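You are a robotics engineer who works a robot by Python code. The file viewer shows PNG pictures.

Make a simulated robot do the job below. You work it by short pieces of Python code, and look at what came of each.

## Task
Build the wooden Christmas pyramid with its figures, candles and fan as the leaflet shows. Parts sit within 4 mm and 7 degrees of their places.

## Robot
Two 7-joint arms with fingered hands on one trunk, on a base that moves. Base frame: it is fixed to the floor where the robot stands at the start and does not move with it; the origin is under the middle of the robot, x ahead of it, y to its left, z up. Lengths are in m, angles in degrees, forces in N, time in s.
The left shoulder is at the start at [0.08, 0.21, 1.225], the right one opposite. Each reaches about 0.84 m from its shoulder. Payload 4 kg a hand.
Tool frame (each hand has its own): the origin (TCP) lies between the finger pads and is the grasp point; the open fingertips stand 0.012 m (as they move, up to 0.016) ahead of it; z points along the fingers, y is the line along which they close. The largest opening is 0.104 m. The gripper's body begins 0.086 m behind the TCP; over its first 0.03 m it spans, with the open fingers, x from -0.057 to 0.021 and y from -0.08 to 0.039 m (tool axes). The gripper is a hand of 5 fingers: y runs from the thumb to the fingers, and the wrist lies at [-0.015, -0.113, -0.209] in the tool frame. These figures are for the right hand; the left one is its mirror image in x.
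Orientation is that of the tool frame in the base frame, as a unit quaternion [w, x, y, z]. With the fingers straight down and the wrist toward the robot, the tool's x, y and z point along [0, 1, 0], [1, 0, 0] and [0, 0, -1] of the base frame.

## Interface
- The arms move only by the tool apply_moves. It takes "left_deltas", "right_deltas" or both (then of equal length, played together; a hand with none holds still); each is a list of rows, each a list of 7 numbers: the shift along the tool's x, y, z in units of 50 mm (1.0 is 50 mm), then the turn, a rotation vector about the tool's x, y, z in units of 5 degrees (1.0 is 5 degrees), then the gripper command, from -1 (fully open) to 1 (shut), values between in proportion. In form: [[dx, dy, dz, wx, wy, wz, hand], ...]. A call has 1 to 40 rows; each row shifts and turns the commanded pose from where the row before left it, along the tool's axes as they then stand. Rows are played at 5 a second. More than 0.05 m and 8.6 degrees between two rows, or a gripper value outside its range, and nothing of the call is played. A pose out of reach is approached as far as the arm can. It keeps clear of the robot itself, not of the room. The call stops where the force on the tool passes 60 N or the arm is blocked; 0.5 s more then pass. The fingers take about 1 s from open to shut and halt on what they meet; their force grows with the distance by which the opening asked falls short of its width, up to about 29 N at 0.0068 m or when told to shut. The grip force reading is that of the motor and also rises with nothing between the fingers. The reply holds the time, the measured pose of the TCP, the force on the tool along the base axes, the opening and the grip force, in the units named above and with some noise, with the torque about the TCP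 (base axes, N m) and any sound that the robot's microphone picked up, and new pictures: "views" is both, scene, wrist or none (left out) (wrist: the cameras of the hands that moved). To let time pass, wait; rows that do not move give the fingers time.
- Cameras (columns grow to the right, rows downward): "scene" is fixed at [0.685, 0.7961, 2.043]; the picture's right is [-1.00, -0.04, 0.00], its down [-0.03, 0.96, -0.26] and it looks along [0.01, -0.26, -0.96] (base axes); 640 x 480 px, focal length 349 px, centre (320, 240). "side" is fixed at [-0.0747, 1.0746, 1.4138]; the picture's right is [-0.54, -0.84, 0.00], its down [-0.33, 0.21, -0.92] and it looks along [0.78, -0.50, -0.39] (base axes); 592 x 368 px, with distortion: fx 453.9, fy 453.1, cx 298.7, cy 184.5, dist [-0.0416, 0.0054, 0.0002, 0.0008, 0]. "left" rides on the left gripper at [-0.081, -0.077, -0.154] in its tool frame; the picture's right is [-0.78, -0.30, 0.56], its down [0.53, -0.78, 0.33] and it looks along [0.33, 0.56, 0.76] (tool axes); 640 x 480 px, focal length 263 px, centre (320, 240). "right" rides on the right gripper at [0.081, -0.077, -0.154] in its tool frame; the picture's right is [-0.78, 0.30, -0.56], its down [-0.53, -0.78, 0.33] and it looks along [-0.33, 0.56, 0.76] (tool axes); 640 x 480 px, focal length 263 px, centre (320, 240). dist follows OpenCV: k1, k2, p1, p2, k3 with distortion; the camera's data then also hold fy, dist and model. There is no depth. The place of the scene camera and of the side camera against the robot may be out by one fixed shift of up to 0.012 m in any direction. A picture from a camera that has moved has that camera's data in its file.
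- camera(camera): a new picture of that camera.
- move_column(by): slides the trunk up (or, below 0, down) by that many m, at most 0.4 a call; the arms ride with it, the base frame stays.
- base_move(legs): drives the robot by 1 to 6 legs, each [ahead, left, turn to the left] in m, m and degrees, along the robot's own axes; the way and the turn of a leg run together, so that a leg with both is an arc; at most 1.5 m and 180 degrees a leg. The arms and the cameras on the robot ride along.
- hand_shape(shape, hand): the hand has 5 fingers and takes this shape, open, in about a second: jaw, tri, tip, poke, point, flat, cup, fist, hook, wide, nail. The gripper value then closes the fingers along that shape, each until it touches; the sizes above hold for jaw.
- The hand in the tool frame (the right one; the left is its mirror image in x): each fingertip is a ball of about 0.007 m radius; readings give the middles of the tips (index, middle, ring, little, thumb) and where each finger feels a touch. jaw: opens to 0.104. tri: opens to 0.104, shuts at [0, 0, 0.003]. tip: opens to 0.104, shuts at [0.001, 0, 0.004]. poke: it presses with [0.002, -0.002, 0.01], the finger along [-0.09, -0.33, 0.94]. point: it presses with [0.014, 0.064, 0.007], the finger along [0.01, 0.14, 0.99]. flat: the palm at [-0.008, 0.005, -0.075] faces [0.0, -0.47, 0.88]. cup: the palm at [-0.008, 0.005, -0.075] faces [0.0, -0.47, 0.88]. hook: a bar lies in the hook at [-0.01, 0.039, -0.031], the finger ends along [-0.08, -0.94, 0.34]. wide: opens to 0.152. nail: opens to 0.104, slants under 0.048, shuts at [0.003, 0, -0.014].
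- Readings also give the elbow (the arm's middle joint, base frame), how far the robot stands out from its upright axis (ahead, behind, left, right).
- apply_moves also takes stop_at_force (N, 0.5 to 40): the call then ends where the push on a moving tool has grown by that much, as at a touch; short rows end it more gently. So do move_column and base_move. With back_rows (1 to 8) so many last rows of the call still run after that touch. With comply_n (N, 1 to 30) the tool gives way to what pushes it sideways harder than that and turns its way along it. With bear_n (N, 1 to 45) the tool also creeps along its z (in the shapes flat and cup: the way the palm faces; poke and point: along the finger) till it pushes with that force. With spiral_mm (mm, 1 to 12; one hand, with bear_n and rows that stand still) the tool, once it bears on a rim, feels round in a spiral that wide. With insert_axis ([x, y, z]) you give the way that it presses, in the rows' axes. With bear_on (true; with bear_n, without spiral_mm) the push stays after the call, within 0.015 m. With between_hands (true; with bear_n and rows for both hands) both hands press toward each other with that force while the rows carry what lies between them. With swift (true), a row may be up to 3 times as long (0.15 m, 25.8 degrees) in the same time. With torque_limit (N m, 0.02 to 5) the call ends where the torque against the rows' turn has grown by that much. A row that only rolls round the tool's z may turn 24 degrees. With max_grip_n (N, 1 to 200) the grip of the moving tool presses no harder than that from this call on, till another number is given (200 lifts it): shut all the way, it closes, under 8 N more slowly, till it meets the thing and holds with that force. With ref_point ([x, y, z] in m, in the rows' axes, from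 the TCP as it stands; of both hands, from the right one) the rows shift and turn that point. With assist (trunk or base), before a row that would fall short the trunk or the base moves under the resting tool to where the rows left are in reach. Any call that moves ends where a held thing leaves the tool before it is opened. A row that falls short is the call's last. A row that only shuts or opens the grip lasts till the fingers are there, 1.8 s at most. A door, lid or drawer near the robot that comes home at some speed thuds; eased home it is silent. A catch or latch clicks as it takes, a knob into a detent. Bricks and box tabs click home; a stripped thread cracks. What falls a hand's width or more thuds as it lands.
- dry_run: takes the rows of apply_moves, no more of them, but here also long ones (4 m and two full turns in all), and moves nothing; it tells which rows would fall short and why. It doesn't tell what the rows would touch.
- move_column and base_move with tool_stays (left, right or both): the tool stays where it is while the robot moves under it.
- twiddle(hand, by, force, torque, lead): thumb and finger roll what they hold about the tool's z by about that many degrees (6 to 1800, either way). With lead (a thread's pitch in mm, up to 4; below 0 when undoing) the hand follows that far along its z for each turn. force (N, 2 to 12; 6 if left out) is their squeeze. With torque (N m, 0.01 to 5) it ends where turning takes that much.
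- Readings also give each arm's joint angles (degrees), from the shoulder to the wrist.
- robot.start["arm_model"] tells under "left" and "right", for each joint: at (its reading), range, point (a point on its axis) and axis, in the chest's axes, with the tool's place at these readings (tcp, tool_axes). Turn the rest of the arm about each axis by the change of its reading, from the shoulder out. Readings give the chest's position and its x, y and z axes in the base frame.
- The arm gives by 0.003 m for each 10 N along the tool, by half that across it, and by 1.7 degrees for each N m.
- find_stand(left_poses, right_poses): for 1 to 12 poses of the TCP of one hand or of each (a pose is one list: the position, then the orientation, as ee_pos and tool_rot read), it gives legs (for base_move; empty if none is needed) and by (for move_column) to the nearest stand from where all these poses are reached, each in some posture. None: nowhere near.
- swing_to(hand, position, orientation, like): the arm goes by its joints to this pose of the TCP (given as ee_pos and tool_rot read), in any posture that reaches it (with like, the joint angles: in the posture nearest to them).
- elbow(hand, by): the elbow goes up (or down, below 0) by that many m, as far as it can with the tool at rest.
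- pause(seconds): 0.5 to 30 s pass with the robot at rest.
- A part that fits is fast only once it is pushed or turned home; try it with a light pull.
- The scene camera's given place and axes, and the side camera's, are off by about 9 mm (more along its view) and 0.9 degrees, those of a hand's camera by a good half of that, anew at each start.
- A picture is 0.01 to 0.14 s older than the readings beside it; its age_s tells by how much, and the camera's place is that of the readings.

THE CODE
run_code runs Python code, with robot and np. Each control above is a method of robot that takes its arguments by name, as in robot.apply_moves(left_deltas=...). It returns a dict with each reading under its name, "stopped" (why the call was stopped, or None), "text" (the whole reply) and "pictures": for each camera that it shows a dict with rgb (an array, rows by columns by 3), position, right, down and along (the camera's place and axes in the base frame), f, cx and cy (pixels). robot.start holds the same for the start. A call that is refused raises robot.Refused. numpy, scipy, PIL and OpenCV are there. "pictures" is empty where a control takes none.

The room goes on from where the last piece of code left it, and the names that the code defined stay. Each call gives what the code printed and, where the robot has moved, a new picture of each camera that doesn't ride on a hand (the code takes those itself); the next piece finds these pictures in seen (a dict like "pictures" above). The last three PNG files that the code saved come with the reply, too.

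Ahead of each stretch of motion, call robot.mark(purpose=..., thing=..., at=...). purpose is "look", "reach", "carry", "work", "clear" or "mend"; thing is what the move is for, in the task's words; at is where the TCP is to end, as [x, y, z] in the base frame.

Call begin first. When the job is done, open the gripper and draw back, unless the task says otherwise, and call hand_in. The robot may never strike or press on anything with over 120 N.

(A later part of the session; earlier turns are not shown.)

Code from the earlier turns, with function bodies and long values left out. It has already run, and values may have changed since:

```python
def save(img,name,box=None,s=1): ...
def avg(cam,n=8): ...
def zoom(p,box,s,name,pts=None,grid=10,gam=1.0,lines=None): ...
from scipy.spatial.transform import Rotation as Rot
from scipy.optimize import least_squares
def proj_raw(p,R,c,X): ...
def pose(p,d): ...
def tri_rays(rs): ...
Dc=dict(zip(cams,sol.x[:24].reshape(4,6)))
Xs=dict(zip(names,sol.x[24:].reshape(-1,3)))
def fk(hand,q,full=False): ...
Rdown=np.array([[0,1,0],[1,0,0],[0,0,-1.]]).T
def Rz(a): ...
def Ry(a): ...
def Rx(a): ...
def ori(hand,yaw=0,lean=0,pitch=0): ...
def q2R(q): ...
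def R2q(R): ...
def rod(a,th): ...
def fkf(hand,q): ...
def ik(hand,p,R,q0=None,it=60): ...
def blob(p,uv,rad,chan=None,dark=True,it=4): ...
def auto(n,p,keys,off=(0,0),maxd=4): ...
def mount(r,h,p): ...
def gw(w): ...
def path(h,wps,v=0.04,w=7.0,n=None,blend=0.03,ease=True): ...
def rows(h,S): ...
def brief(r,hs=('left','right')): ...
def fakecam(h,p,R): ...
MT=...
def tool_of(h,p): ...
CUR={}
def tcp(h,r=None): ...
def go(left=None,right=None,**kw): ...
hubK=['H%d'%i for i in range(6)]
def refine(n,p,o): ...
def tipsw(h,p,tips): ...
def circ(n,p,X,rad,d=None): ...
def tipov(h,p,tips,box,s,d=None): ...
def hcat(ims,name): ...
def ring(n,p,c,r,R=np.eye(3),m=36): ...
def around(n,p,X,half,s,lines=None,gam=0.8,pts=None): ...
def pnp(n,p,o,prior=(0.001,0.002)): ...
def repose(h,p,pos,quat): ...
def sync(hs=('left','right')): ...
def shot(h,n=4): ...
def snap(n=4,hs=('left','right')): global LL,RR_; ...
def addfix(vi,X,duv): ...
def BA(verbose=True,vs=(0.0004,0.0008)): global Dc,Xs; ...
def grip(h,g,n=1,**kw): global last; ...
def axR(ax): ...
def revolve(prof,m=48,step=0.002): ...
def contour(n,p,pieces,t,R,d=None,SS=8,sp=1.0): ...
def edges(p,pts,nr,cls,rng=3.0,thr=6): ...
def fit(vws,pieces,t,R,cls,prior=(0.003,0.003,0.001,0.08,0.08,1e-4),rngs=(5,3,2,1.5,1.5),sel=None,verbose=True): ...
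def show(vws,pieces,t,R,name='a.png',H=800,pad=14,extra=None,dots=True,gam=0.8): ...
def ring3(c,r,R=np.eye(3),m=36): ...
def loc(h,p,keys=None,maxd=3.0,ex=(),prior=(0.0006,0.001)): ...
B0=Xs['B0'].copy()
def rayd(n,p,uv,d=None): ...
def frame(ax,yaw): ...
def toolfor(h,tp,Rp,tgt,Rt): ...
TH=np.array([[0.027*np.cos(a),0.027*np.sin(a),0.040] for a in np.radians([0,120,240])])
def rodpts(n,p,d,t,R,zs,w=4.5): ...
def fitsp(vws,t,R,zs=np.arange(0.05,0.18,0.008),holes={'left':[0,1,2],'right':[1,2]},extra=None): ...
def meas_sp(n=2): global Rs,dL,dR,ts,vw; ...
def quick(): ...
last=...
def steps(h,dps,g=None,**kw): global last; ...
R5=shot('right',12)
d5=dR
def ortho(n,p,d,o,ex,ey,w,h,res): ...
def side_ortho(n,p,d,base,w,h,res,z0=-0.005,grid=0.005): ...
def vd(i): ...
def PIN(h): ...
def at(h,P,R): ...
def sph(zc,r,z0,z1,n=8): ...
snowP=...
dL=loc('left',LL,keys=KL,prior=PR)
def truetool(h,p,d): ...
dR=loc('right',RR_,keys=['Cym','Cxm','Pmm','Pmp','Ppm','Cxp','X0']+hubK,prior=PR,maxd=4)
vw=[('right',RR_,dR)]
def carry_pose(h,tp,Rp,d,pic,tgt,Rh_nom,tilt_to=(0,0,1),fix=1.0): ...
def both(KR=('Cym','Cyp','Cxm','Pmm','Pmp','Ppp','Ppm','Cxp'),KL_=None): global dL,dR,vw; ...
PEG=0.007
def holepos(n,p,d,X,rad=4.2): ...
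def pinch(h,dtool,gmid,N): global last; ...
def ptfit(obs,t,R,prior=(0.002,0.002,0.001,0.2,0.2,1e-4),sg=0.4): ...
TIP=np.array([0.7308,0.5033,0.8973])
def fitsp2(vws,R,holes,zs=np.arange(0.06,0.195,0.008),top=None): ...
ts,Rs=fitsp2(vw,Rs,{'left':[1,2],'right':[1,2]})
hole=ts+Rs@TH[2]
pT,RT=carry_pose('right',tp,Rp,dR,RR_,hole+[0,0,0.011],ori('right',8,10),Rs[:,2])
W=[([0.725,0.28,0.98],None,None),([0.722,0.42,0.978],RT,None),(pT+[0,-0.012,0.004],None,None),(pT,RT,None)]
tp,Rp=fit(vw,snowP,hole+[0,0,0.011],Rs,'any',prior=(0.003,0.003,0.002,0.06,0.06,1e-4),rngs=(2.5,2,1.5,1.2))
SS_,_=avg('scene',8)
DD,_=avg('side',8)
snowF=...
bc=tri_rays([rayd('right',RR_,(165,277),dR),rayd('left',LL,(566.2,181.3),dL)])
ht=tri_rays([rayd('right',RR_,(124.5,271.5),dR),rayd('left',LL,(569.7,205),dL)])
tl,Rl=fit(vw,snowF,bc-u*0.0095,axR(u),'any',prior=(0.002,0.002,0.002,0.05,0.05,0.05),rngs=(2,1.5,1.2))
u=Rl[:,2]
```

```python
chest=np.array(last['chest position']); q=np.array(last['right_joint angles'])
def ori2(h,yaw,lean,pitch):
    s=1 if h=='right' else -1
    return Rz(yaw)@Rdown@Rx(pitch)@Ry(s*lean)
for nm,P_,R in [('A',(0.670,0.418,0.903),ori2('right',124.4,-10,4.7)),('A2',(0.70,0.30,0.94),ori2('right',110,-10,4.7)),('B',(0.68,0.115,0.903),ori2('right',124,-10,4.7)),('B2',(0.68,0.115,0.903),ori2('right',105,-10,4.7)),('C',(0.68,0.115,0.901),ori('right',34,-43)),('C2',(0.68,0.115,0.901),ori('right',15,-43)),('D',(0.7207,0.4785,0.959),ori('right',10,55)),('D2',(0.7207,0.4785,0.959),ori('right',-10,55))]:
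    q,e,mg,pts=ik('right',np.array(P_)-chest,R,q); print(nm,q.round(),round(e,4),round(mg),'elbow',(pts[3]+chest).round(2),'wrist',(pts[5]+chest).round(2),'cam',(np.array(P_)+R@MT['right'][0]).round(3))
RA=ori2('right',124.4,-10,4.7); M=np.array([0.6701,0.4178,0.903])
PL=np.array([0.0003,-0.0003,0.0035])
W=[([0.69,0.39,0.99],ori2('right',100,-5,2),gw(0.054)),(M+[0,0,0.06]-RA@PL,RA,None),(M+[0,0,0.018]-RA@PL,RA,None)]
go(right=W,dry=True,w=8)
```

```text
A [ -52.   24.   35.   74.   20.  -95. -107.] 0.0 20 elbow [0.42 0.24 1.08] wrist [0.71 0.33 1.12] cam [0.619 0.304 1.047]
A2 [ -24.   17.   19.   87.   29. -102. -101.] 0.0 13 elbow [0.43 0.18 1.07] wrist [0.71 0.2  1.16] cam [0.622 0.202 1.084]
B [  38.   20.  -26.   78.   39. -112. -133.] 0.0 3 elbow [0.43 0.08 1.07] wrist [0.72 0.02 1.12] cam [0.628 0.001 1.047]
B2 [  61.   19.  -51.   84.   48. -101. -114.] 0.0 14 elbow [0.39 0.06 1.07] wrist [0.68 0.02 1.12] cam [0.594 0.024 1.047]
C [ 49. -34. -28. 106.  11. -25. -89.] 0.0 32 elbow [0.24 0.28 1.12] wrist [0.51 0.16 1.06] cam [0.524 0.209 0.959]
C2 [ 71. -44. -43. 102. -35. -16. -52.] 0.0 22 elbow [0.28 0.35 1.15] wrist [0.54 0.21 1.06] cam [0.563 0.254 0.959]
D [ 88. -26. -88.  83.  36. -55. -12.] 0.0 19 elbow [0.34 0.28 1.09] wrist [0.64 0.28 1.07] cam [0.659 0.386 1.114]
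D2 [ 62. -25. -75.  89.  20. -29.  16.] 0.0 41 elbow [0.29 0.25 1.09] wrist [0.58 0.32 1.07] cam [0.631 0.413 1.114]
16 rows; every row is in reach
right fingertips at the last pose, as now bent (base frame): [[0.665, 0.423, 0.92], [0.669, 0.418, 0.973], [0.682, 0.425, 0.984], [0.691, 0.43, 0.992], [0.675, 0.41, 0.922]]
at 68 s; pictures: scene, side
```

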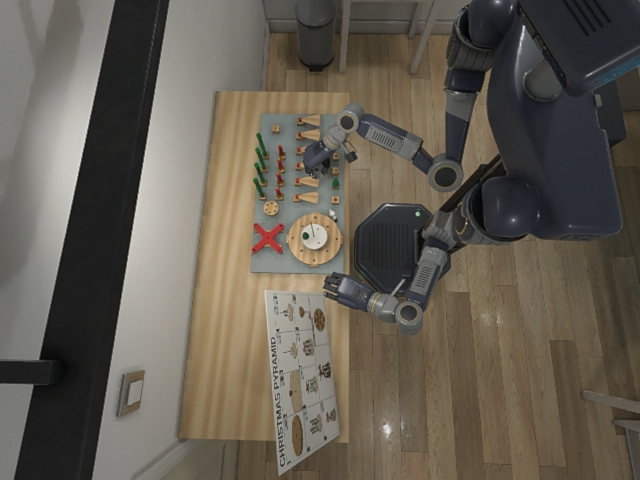

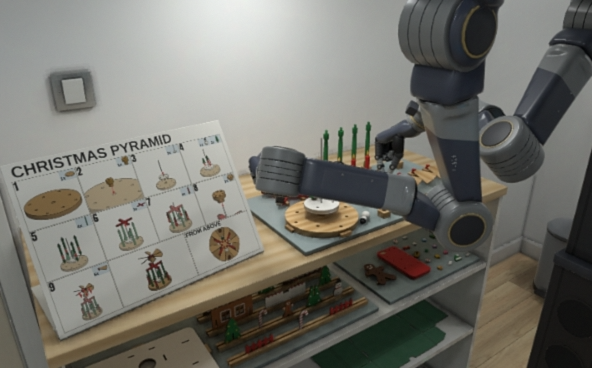

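```python
robot.mark(purpose='mend',thing='snowman',at=list(M))
r=go(right=W,w=8,blend=0.015)
snap(6); both(['Cym','Cyp','Cxm','Pmm','Pmp','Ppm','Cxp','Ppp'])
pt,Rt=truetool('right',RR_,dR); tips=pt+np.array(last['right_fingertips'])@Rt.T; print(tips[[0,4]])
tl,Rl=fit(vw,snowF,tl,Rl,'any',prior=(0.002,0.002,0.002,0.05,0.05,0.05),rngs=(2,1.5,1.2)); u=Rl[:,2]
print('ends',tl-0.007*u,tl+0.041*u)
show(vw,snowF,tl,Rl,pad=40,dots=False)
```

```text
right t 71.6 p [0.6704 0.4186 0.923 ] F [0.1, 0.1, -0.2] T [-0.03, -0.01, 0.02] w 0.0526 gf 0.0 q [ -66   32   60   78    5 -100 -116]
  > right joints allow a turn about the tool's z of: [80.0, -70.0]
left loc ['Cym', 'Cyp', 'Cxm', 'Pmm', 'Ppp', 'Pmp', 'X0', 'H1'] rms 0.11 tcp shift mm [-1.33  0.38  1.6 ] rot [ 0.01  0.01 -0.  ]
right loc ['Ppm', 'Cxp'] rms 0.09 tcp shift mm [-0.98 -0.89 -0.68] rot [ 0. -0.  0.]
[[0.6516 0.4453 0.9158]
 [0.6902 0.3887 0.9222]]
fit t [0.6799 0.4043 0.9045] tilt(deg x,y) [-30.72  47.63] yaw 37.93 sd [0.15 0.13 0.25] [1.2  1.76 0.46] n [72, 129] bias [0.01 0.15]
ends [0.6836 0.3985 0.9056] [0.6579 0.4384 0.8985]
at 72 s; pictures: scene, side, a.png
```

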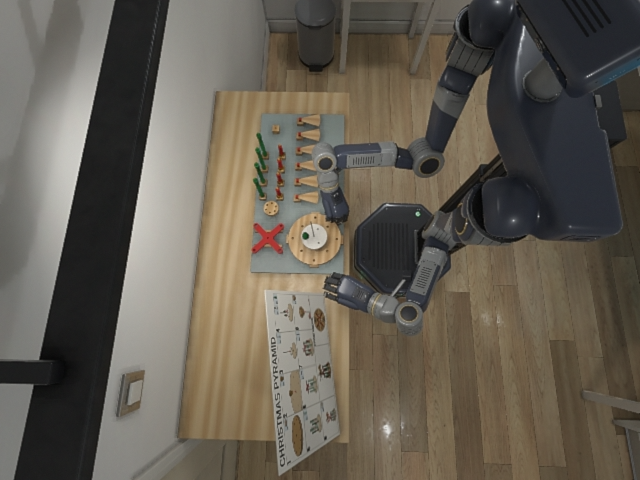

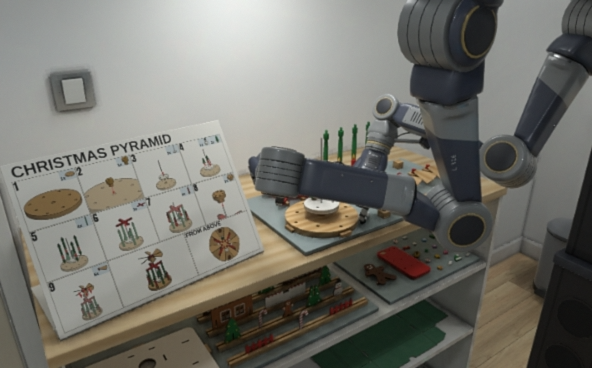

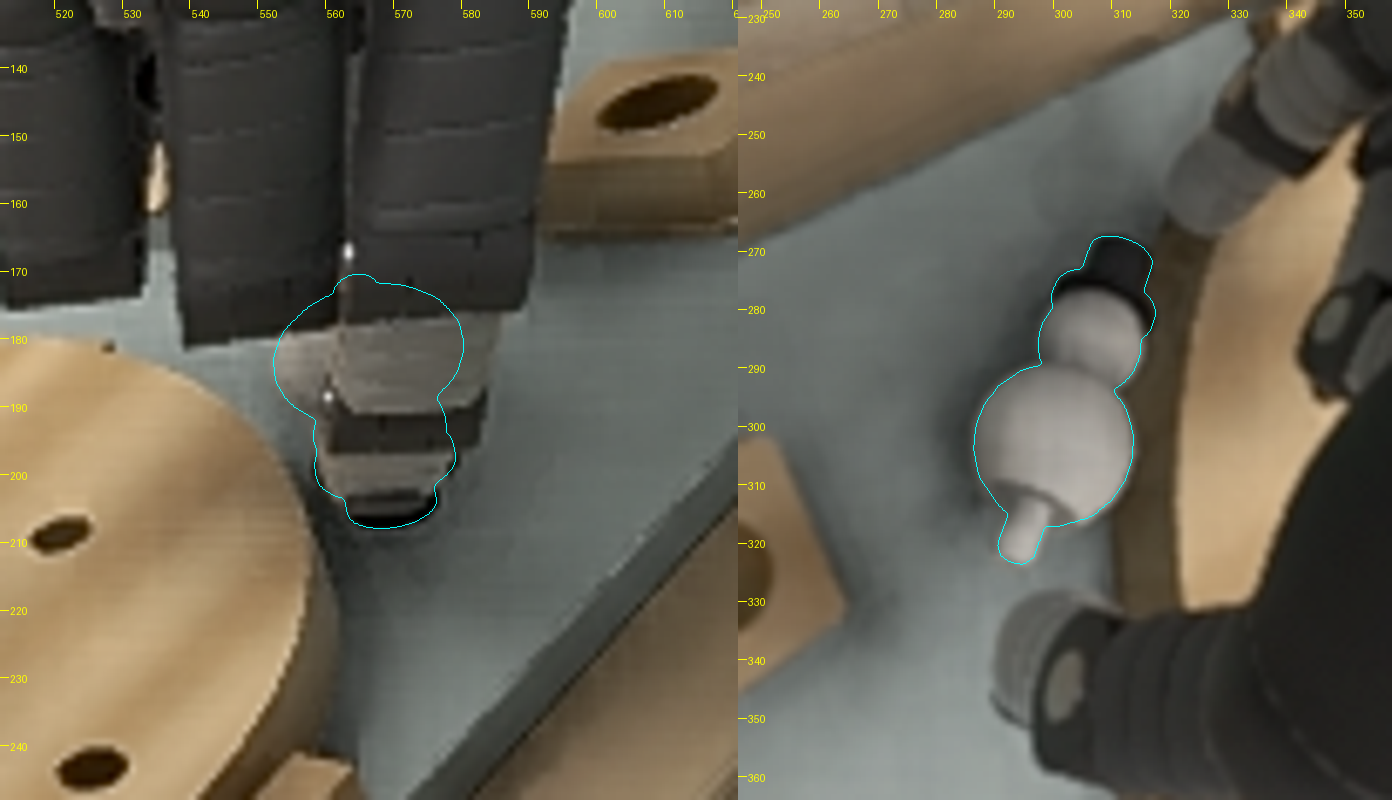

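```python
r=steps('right',[[-0.0006,0.0006,-0.004],[0,0,-0.004],[0,0,-0.003],[0,0,-0.003],[0,0,-0.0018]],stop_at_force=3)
snap(6); both(['Cym','Cyp','Cxm','Pmm','Pmp','Ppm','Cxp','Ppp'])
pt,Rt=truetool('right',RR_,dR); tips=pt+np.array(last['right_fingertips'])@Rt.T; print(tips[[0,4]])
tl2,Rl2=fit([vw[1]],snowF,tl,Rl,'any',prior=(0.002,0.002,0.0002,0.01,0.01,0.05),rngs=(2,1.5,1.2)); u2=Rl2[:,2]
print('ends in tool',Rt.T@(tl2-0.007*u2-pt),Rt.T@(tl2+0.041*u2-pt),np.array(last['right_fingertips'])[[0,4]])
show(vw,snowF,tl2,Rl2,pad=40,dots=False)
```

```text
right t 73.1 p [0.6693 0.4188 0.9077] F [-0.1, -0.1, -1.0] T [-0.01, 0.01, 0.02] w 0.0526 gf 0.1 q [ -66   32   60   76    6  -98 -116]
  > right joints allow a turn about the tool's z of: [80.0, -90.0]
left loc ['Cym', 'Cyp', 'Cxm', 'Pmm', 'Ppp', 'Pmp', 'X0', 'H1'] rms 0.09 tcp shift mm [-1.4   0.43  1.73] rot [ 0.01 -0.   -0.01]
right no loc
[[0.6515 0.4464 0.9011]
 [0.6901 0.3897 0.9075]]
fit t [0.6809 0.404  0.9045] tilt(deg x,y) [-30.78  47.62] yaw 37.90 sd [0.14 0.2  0.2 ] [0.49 0.54 0.46] n [136] bias [0.15]
ends in tool [-0.0002 -0.0254  0.0044] [-0.0011  0.0225  0.0075] [[-0.0003  0.0333  0.0039]
 [-0.0001 -0.0356  0.0032]]
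at 73 s; pictures: scene, side, a.png
```

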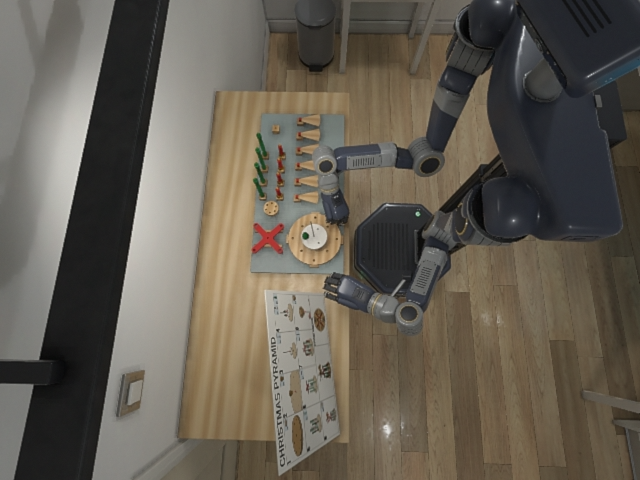

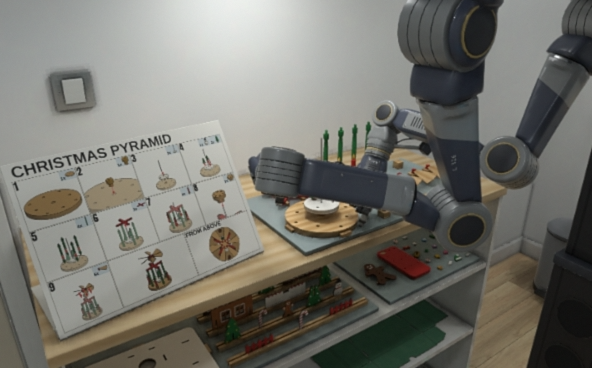

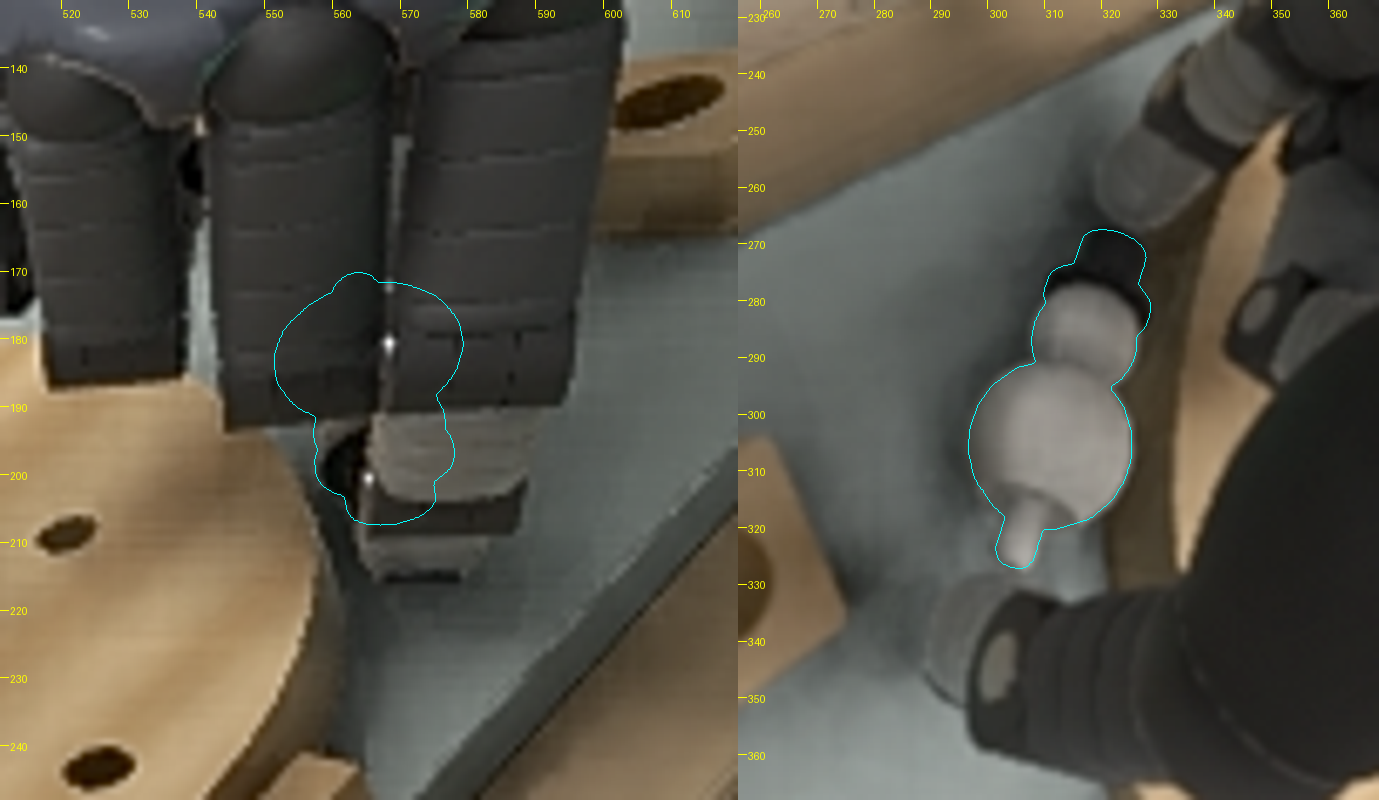

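```python
r=pinch('right',[-0.0004,-0.0004,0.0009],gw(0.050),7)
p,R=CUR['right']
r=go(right=[(p+[0.001,-0.001,0.006],None,None)],v=0.003)
snap(6)
pt,Rt=truetool('right',RR_,None); v1=[('right',RR_,None)]
tl3,Rl3=fit(v1,snowF,tl2+[0.001,-0.001,0.006],Rl2,'any',prior=(0.002,0.002,0.001,0.05,0.05,0.05),rngs=(3,2,1.5,1.2)); u2=Rl3[:,2]
print('ends in tool',Rt.T@(tl3-0.007*u2-pt),Rt.T@(tl3+0.041*u2-pt),np.array(last['right_fingertips'])[[0,4]])
show(v1,snowF,tl3,Rl3,pad=30,dots=False)
```

```text
right t 74.9 p [0.6703 0.4181 0.9074] F [0.4, -0.2, -0.6] T [0.02, -0.03, 0.03] w 0.0242 gf 0.1 q [ -66   32   60   75    6  -98 -116]
  > left_mean force: [0.19, 0.18, 0.14]
  > right_mean force: [-0.59, -0.32, 0.44]
  > right joints allow a turn about the tool's z of: [80.0, -90.0]
  tips [[0.0021, 0.0123, 0.0019], [0.0019, -0.0154, 0.0013]]
right t 76.1 p [0.6708 0.4187 0.9103] F [-0.7, 0.1, 0.2] T [0.01, -0.01, 0.03] w 0.0001 gf 4.9 q [ -66   32   60   76    6  -98 -116]
STOPPED: stopped in row 3 (right hand): the held thing left the tool; the commanded pose is now the measured one
  > right joints allow a turn about the tool's z of: [50.0, -90.0]
  > stopped in row 3 (right hand): the held thing left the tool; the commanded pose is now the measured one
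fit t [0.683  0.4017 0.9104] tilt(deg x,y) [-29.06  48.68] yaw 36.12 sd [0.41 0.65 0.89] [1.51 2.23 0.74] n [84] bias [-0.3]
ends in tool [ 0.0003 -0.0278  0.0012] [-0.0023  0.02    0.0047] [[ 0.0024  0.0038  0.0041]
 [ 0.     -0.0066  0.003 ]]
at 76 s; pictures: scene, side, a.png
```

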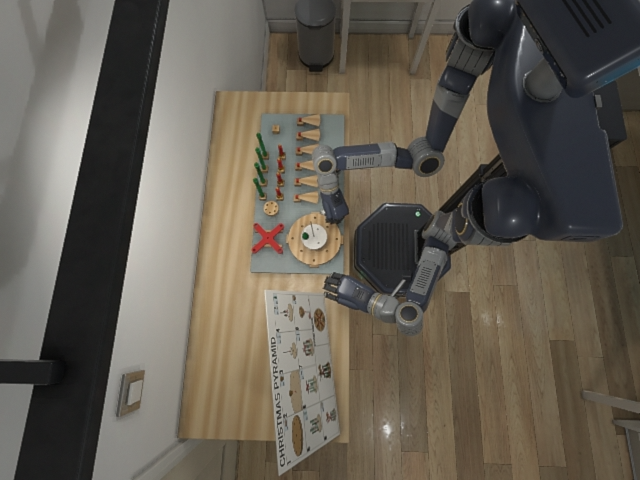

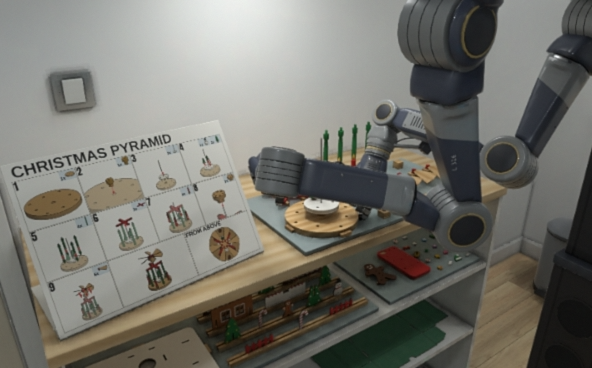

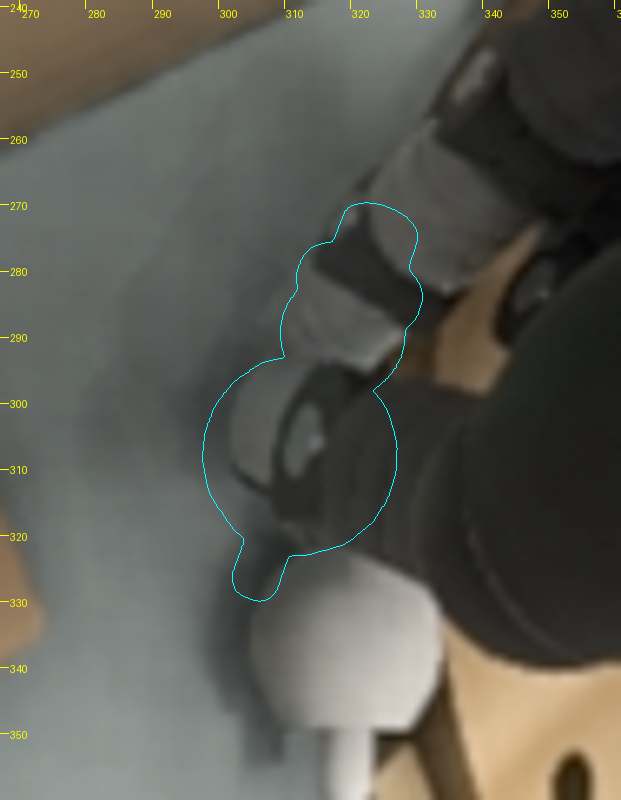

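```python
SS_,_=avg('scene',8); DD,_=avg('side',8)
zoom(RR_,(240,230,420,440),6,'a.png',gam=0.7); zoom(LL,(470,100,640,260),7,'b.png',gam=0.7); hcat([zoom(SS_,(280,170,360,250),10,None),zoom(DD,(330,180,410,240),10,None)],'c.png')
```

```text
at 76 s; pictures: a.png, b.png, c.png
```

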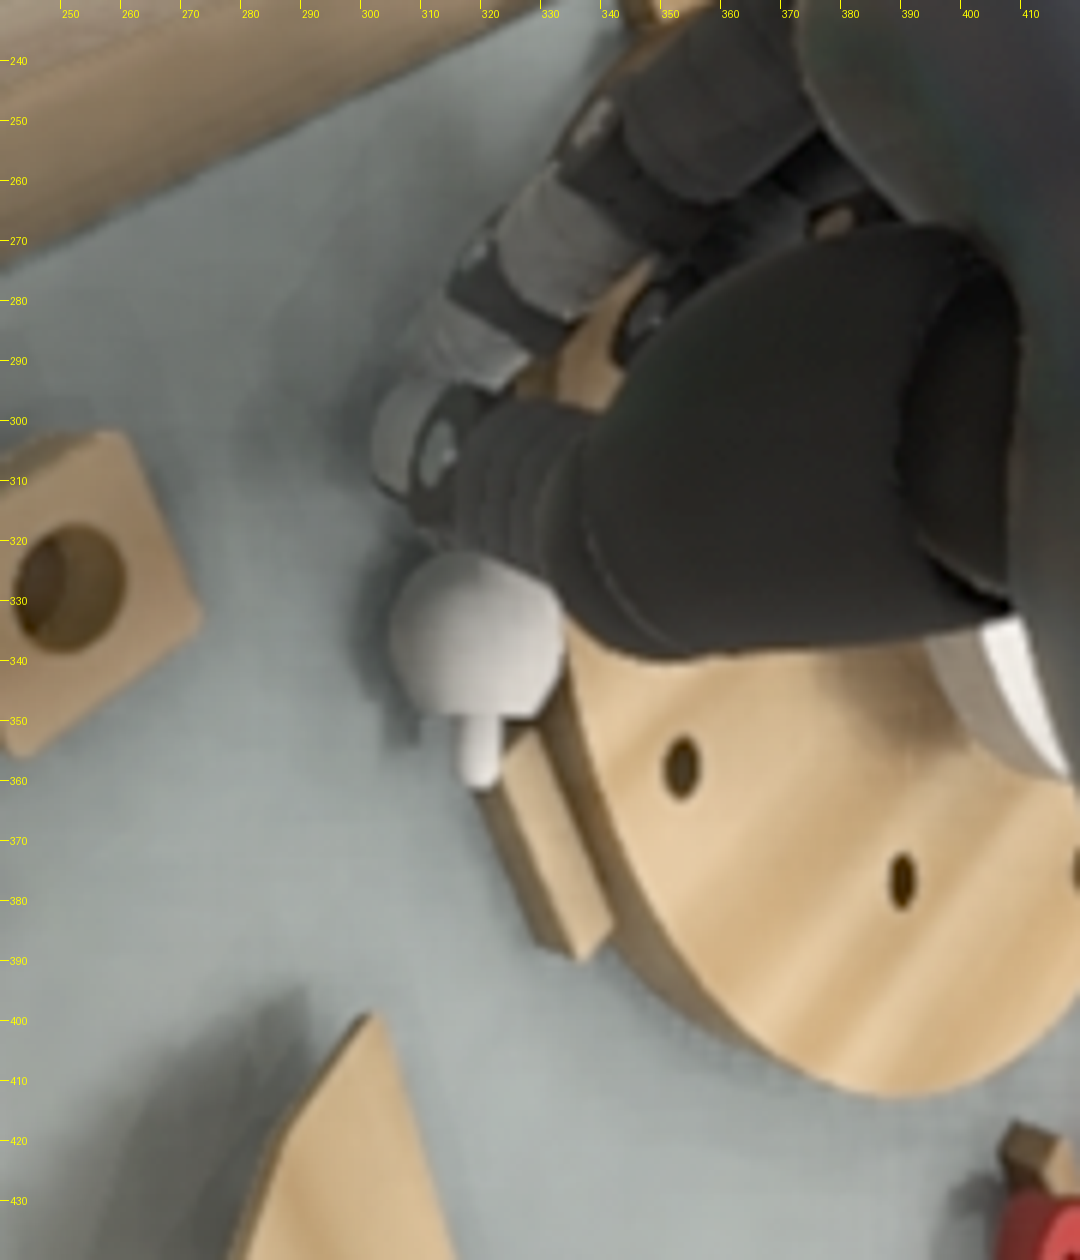

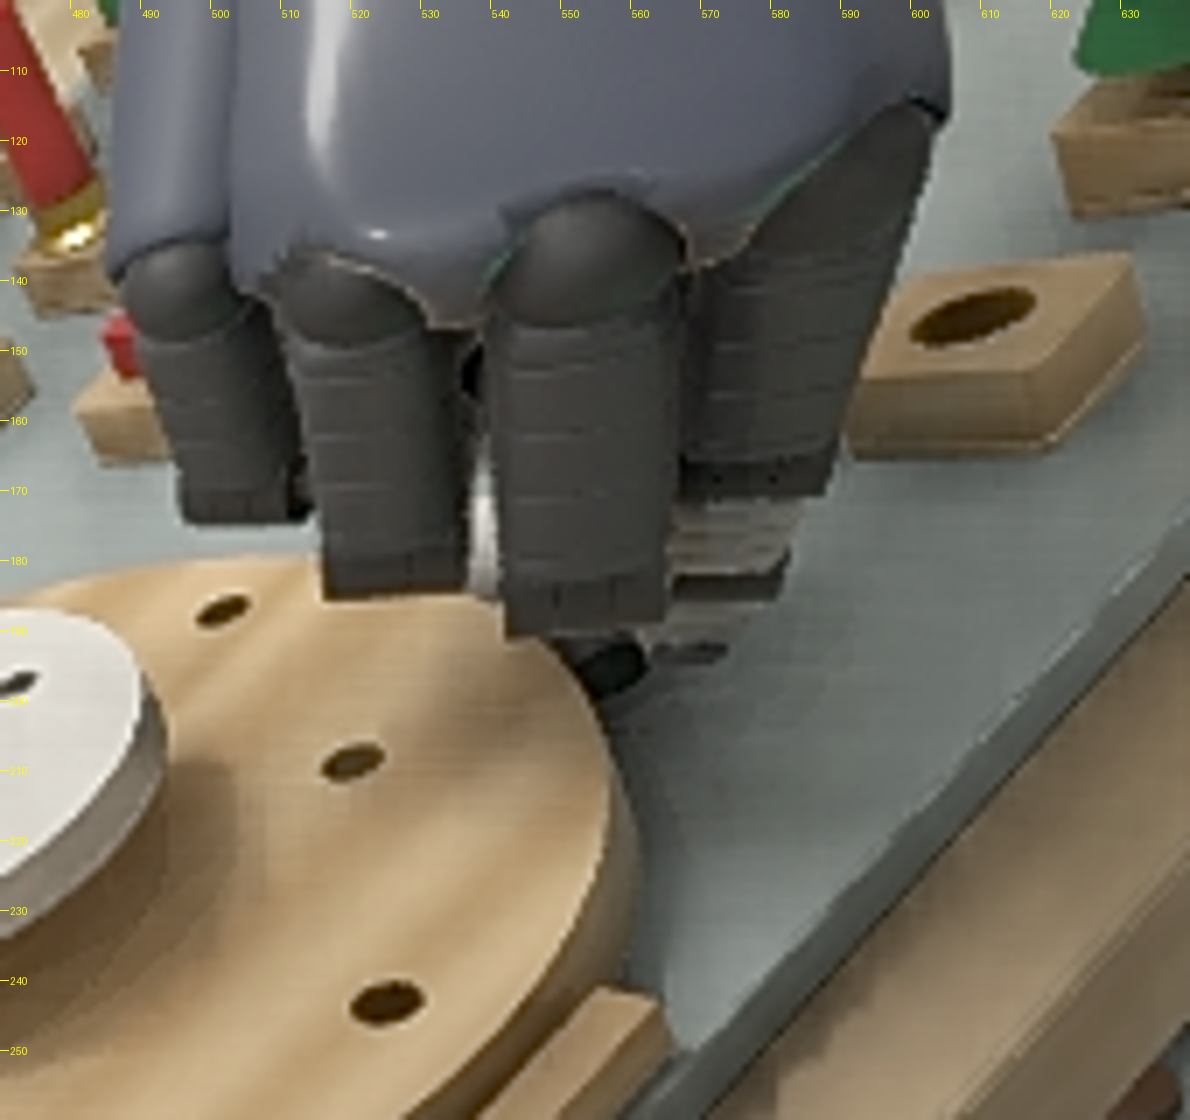

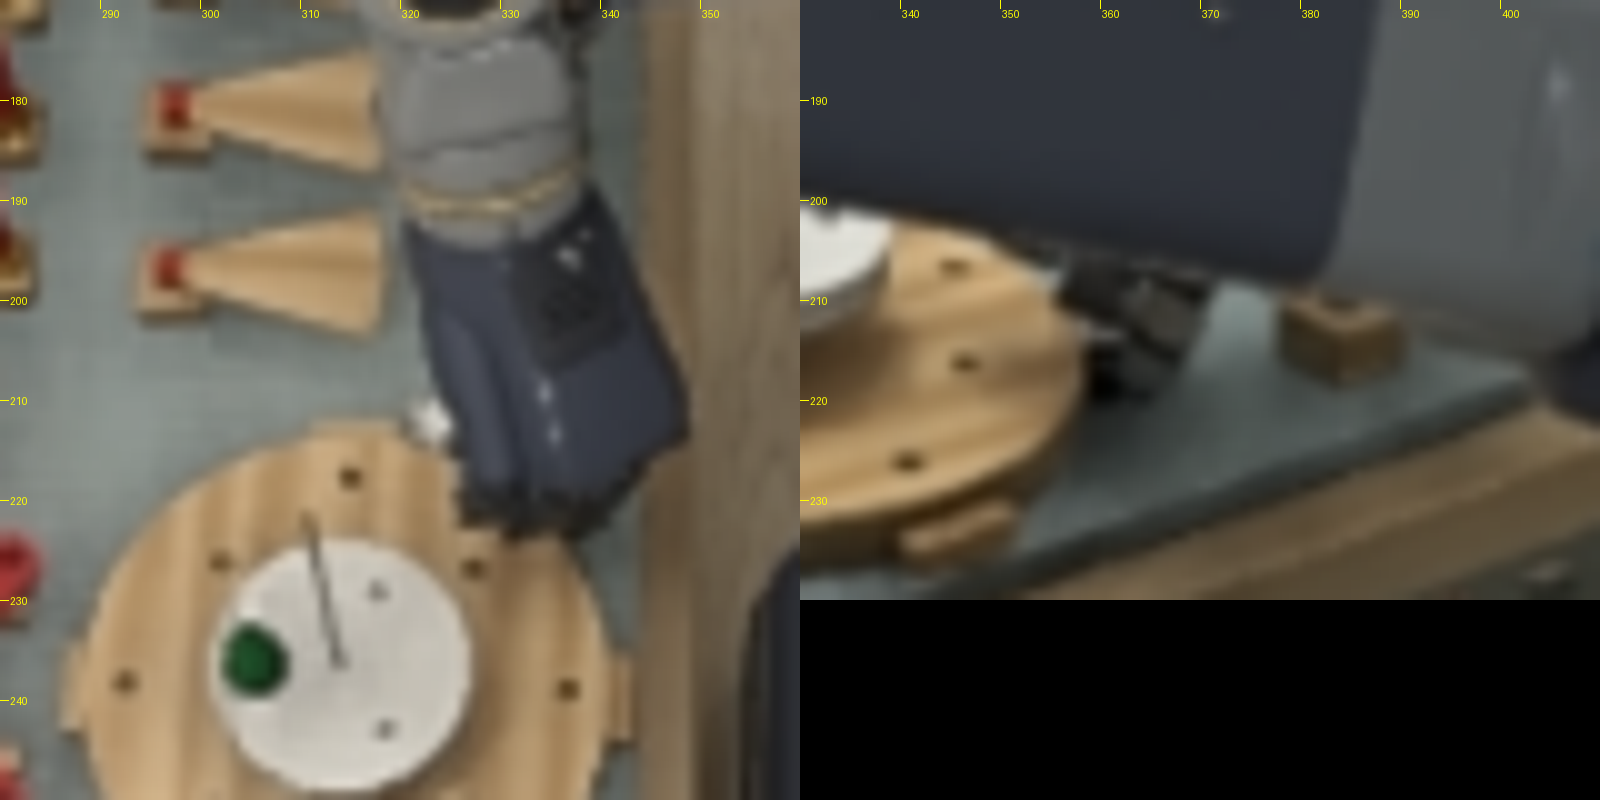

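```python
both(['Cym','Cyp','Cxm','Pmm','Pmp','Ppm','Cxp','Ppp'])
c,v=rayd('right',RR_,(319.4,335.6),dR); bc=c+v*(0.9028-c[2])/v[2]
c,v=rayd('right',RR_,(319.7,359.8),dR); pe=c+v*(0.9052-c[2])/v[2]
c,v=rayd('left',LL,(556.5,196),dL); he=c+v*(0.8983-c[2])/v[2]
print(bc,pe,he,np.linalg.norm(bc-pe),np.linalg.norm(he-bc),'gap',np.linalg.norm(bc[:2]-B0[:2])-0.088)
print(np.degrees(np.arctan2(*(bc-pe)[1::-1])),np.degrees(np.arctan2(*(he-bc)[1::-1])))
tpl,_=fit([('right',R5,d5)],revolve([(-0.0165,0.088),(0,0.088)],m=180,step=0.02),B0,np.eye(3),'any',prior=(0.002,0.002,0.0001,1e-4,1e-4,1e-4),rngs=(2,1.5))
pt,Rt=truetool('right',RR_,dR); print(pt+np.array(last['right_fingertips'])@Rt.T)
```

```text
left loc ['Cym', 'Cyp', 'Cxm', 'Pmm', 'Ppp', 'Pmp', 'X0', 'H1'] rms 0.24 tcp shift mm [-1.69  0.21  1.78] rot [ 0.01 -0.01 -0.01]
right loc ['Cym', 'Ppm'] rms 0.21 tcp shift mm [-1.96 -1.28 -0.82] rot [ 0.   -0.   -0.01]
[0.6998 0.409  0.9028] [0.7135 0.3997 0.9052] [0.6754 0.4276 0.8983] 0.016687938963799456 0.031038135628492315 gap 0.01076293041920183
145.98152123746098 142.76143901278357
fit t [0.7307 0.503  0.9075] tilt(deg x,y) [ 0. -0.] yaw 0.00 sd [0.08 0.06 0.1 ] [0.01 0.01 0.01] n [425] bias [0.14]
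[[0.6655 0.4193 0.9047]
 [0.6695 0.4179 0.9588]
 [0.6824 0.4245 0.9684]
 [0.6898 0.4292 0.9768]
 [0.6731 0.4121 0.9071]]
at 76 s; pictures: none, as the robot has not moved
```

```python
robot.mark(purpose='mend',thing='snowman',at=[0.696,0.394,0.909])
idx=pt+Rt@np.array([0.0015,0.0045,0.004]); off=CUR['right'][0]-idx
s0=np.array([0.7085,0.4232,0.9168])
r=go(right=[(idx+off+[-0.003,-0.003,0.004],None,None),(idx+off+[-0.002,-0.002,0.024],None,None),(s0+off+[0,0,0.010],None,None),(s0+off,None,None)],v=0.012,blend=0.005)
snap(6); both(['Cym','Cyp','Cxm','Pmm','Pmp','Ppm','Cxp','Ppp'])
pt,Rt=truetool('right',RR_,dR); tips=pt+np.array(last['right_fingertips'])@Rt.T; print(tips[[0,4]])
u=np.array([np.cos(np.radians(143.5))*0.9895,np.sin(np.radians(143.5))*0.9895,-0.1447])
tl,Rl=fit(vw,snowF,bc-u*0.0095,axR(u),'any',prior=(0.002,0.002,0.0003,0.01,0.01,0.05),rngs=(2.5,1.5,1.2)); u=Rl[:,2]; print(tl+u*0.0095,np.degrees(np.arctan2(u[1],u[0])))
show(vw,snowF,tl,Rl,pad=40,dots=False)
```

```text
right t 78.1 p [0.7127 0.4216 0.921 ] F [0.2, 0.9, -1.2] T [0.02, 0.02, 0.0] w 0.0001 gf 6.8 q [ -56   38   55   67    2  -98 -118]
  > right joints allow a turn about the tool's z of: [140.0, -90.0]
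left loc ['Cym', 'Cyp', 'Cxm', 'Pmm', 'Ppp', 'Pmp', 'X0', 'H1'] rms 0.22 tcp shift mm [-1.63  0.21  1.71] rot [ 0.01 -0.01 -0.01]
right loc ['Cxm', 'Pmm'] rms 0.07 tcp shift mm [-1.35 -0.75 -0.72] rot [ 0.  0. -0.]
[[0.7081 0.4222 0.9157]
 [0.7156 0.4155 0.9179]]
fit t [0.7071 0.4035 0.904 ] tilt(deg x,y) [-45.52  33.9 ] yaw 63.88 sd [0.1  0.11 0.16] [0.49 0.44 0.3 ] n [79, 145] bias [0.06 0.16]
[0.6995 0.4091 0.9027] 143.3253149293711
at 78 s; pictures: scene, side, a.png
```

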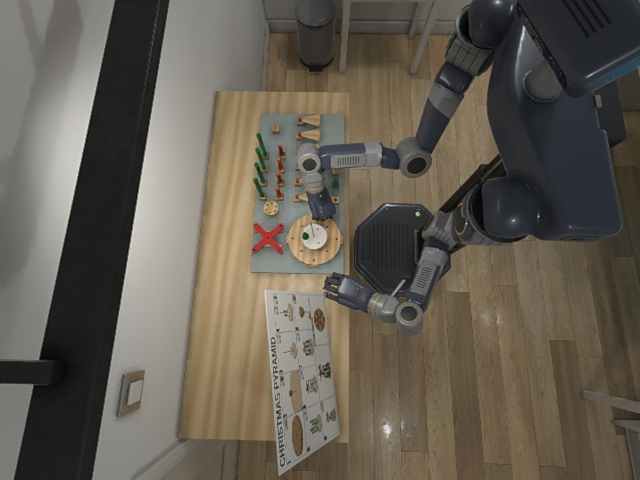

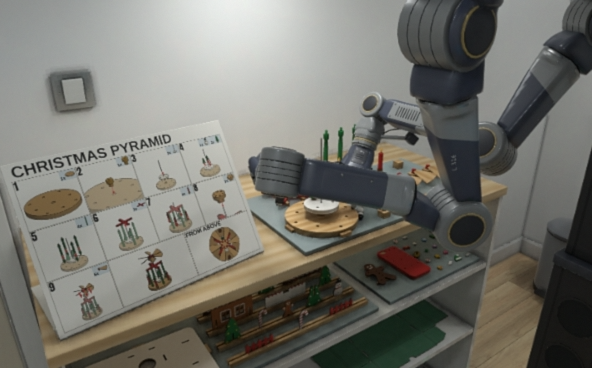

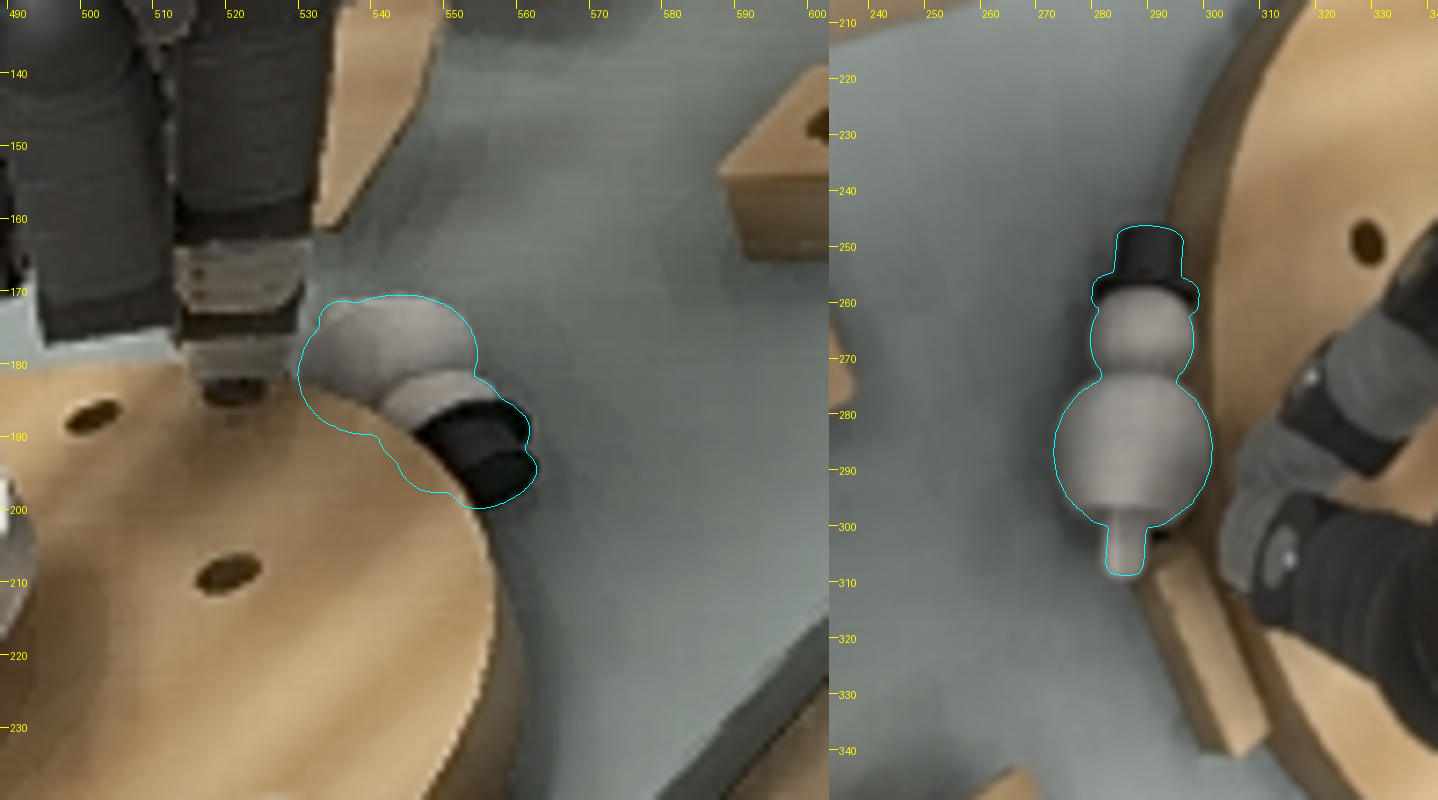

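```python
seg=[([-0.0036,-0.0048,0],3),([-0.0024,-0.0032,-0.0012],2),([-0.0021,-0.0028,-0.004],3),([-0.0012,-0.0016,-0.004],2)]
dps=[np.array(d)/n for d,n in seg for i in range(n)]
r=steps('right',dps,stop_at_force=4)
snap(6); both(['Cym','Cyp','Cxm','Pmm','Pmp','Ppm','Cxp','Ppp'])
pt,Rt=truetool('right',RR_,dR); tips=pt+np.array(last['right_fingertips'])@Rt.T; print(tips[[0,4]])
hcat([zoom(LL,(500,130,630,230),7,None,gam=0.7),zoom(RR_,(240,220,350,350),7,None,gam=0.7)],'a.png')
```

```text
right t 80.6 p [0.7032 0.408  0.9122] F [-0.5, -0.3, 1.0] T [0.01, 0.01, -0.01] w 0.0001 gf 6.9 q [ -58   36   57   69    3  -98 -120]
  > right joints allow a turn about the tool's z of: [360.0, -80.0]
left loc ['Cym', 'Cyp', 'Cxm', 'Pmm', 'Ppp', 'Pmp', 'X0', 'H1'] rms 0.24 tcp shift mm [-1.56  0.21  1.74] rot [ 0.01 -0.01 -0.01]
right no loc
[[0.7    0.4093 0.9076]
 [0.7075 0.4027 0.9098]]
at 81 s; pictures: scene, side, a.png
```

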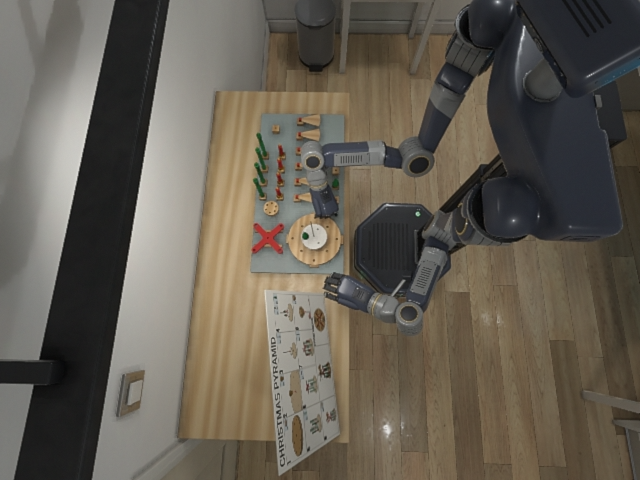

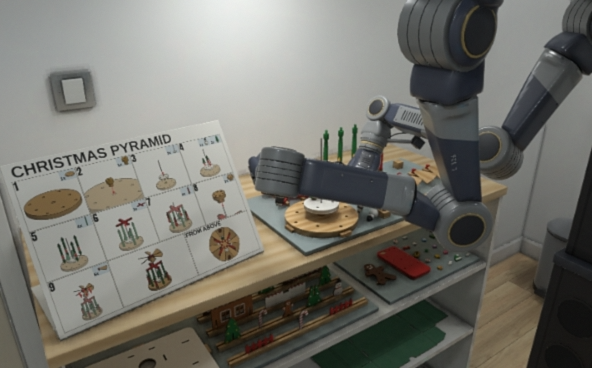

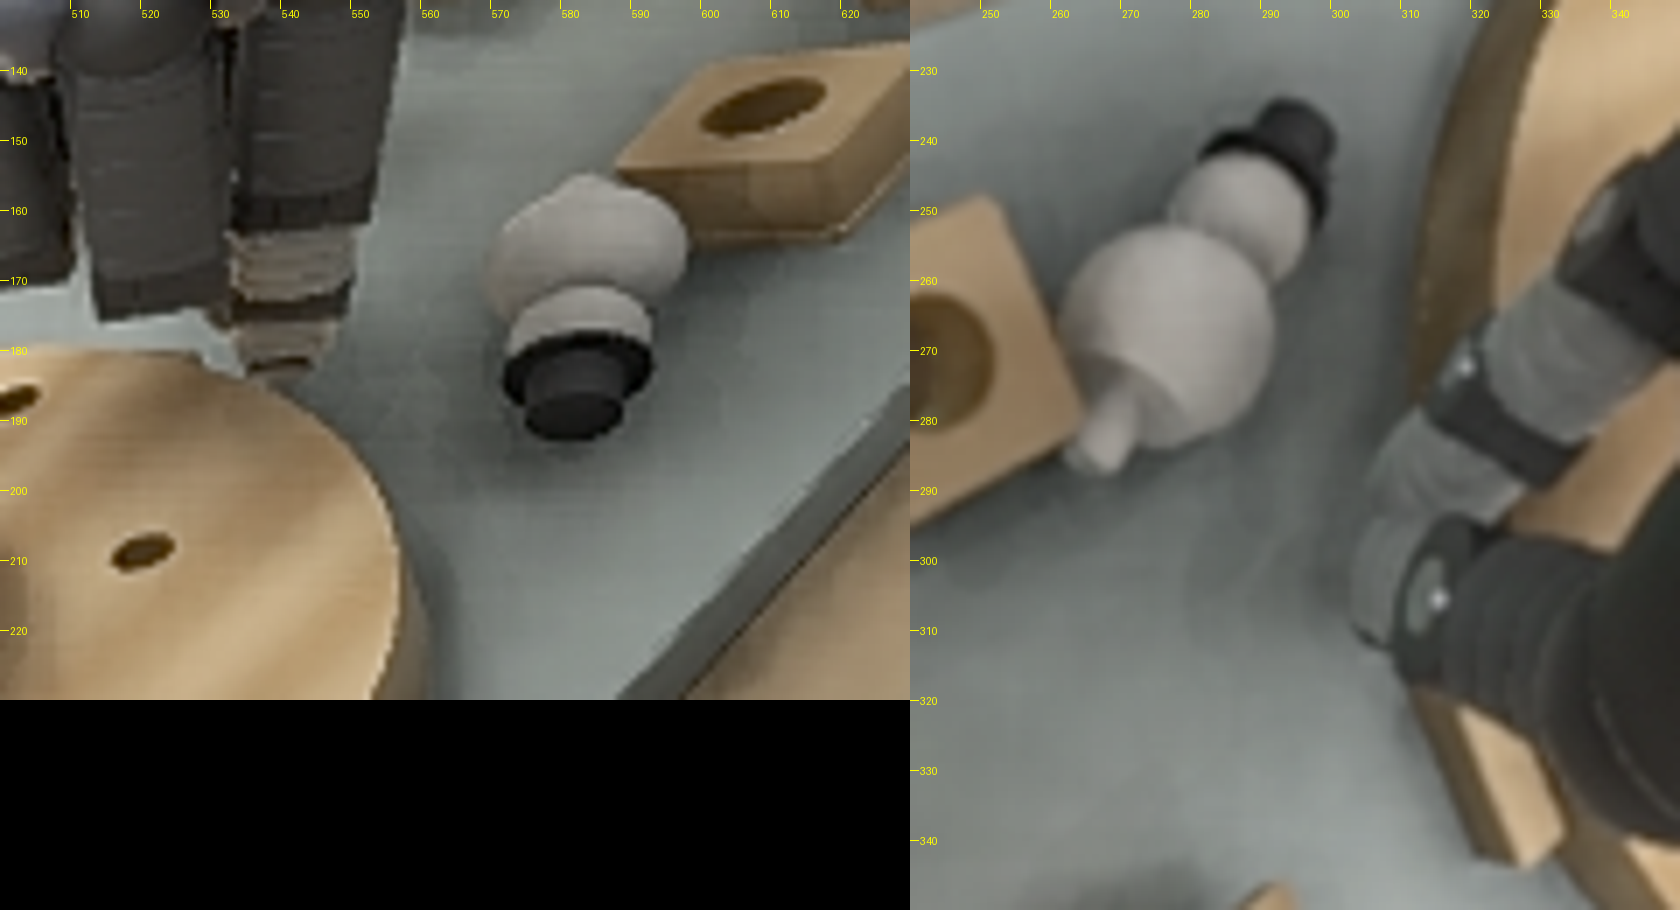

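```python
def fitlying(bc0,az):
    u=np.array([np.cos(np.radians(az))*0.9895,np.sin(np.radians(az))*0.9895,-0.1447])
    tl,Rl=fit(vw,snowF,np.array(bc0)-u*0.0095,axR(u),'any',prior=(0.003,0.003,0.0003,0.01,0.01,0.08),rngs=(3,2,1.5,1.2)); u=Rl[:,2]
    print('body',tl+u*0.0095,'neck',tl+u*0.021,'az %.1f'%np.degrees(np.arctan2(u[1],u[0])),'gap',np.linalg.norm((tl+u*0.021-B0)[:2])-0.088); return tl,Rl
c,v=rayd('left',LL,(583.5,166),dL); bc=c+v*(0.9028-c[2])/v[2]
c,v=rayd('left',LL,(582,189.3),dL); he=c+v*(0.8983-c[2])/v[2]; az=np.degrees(np.arctan2(*(he-bc)[1::-1])); print(bc,az)
tl,Rl=fitlying(bc,az)
last=robot.pause(seconds=1.5); snap(6); both()
c0=tl+Rl[:,2]*0.0095
tl,Rl=fitlying(c0,az)
show(vw,snowF,tl,Rl,pad=30,dots=False)
```

```text
[0.6733 0.3863 0.9028] 114.83527470543868
fit t [0.6775 0.38   0.9043] tilt(deg x,y) [-24.47  51.18] yaw 29.26 sd [0.1  0.11 0.16] [0.42 0.53 0.28] n [94, 130] bias [-0.16  0.25]
body [0.6734 0.3885 0.903 ] neck [0.6685 0.3988 0.9014] az 115.6 gap 0.033133954610785915
left loc ['Cym', 'Cyp', 'Cxm', 'Pmm', 'Ppp', 'Pmp', 'X0', 'H1'] rms 0.23 tcp shift mm [-1.67  0.22  1.76] rot [ 0.01 -0.01 -0.01]
right no loc
fit t [0.6774 0.3802 0.9045] tilt(deg x,y) [-24.48  51.18] yaw 29.25 sd [0.1  0.11 0.15] [0.41 0.53 0.28] n [95, 135] bias [-0.17  0.27]
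body [0.6733 0.3887 0.9031] neck [0.6684 0.399  0.9015] az 115.6 gap 0.033013409733295696
at 82 s; pictures: scene, side, a.png
```

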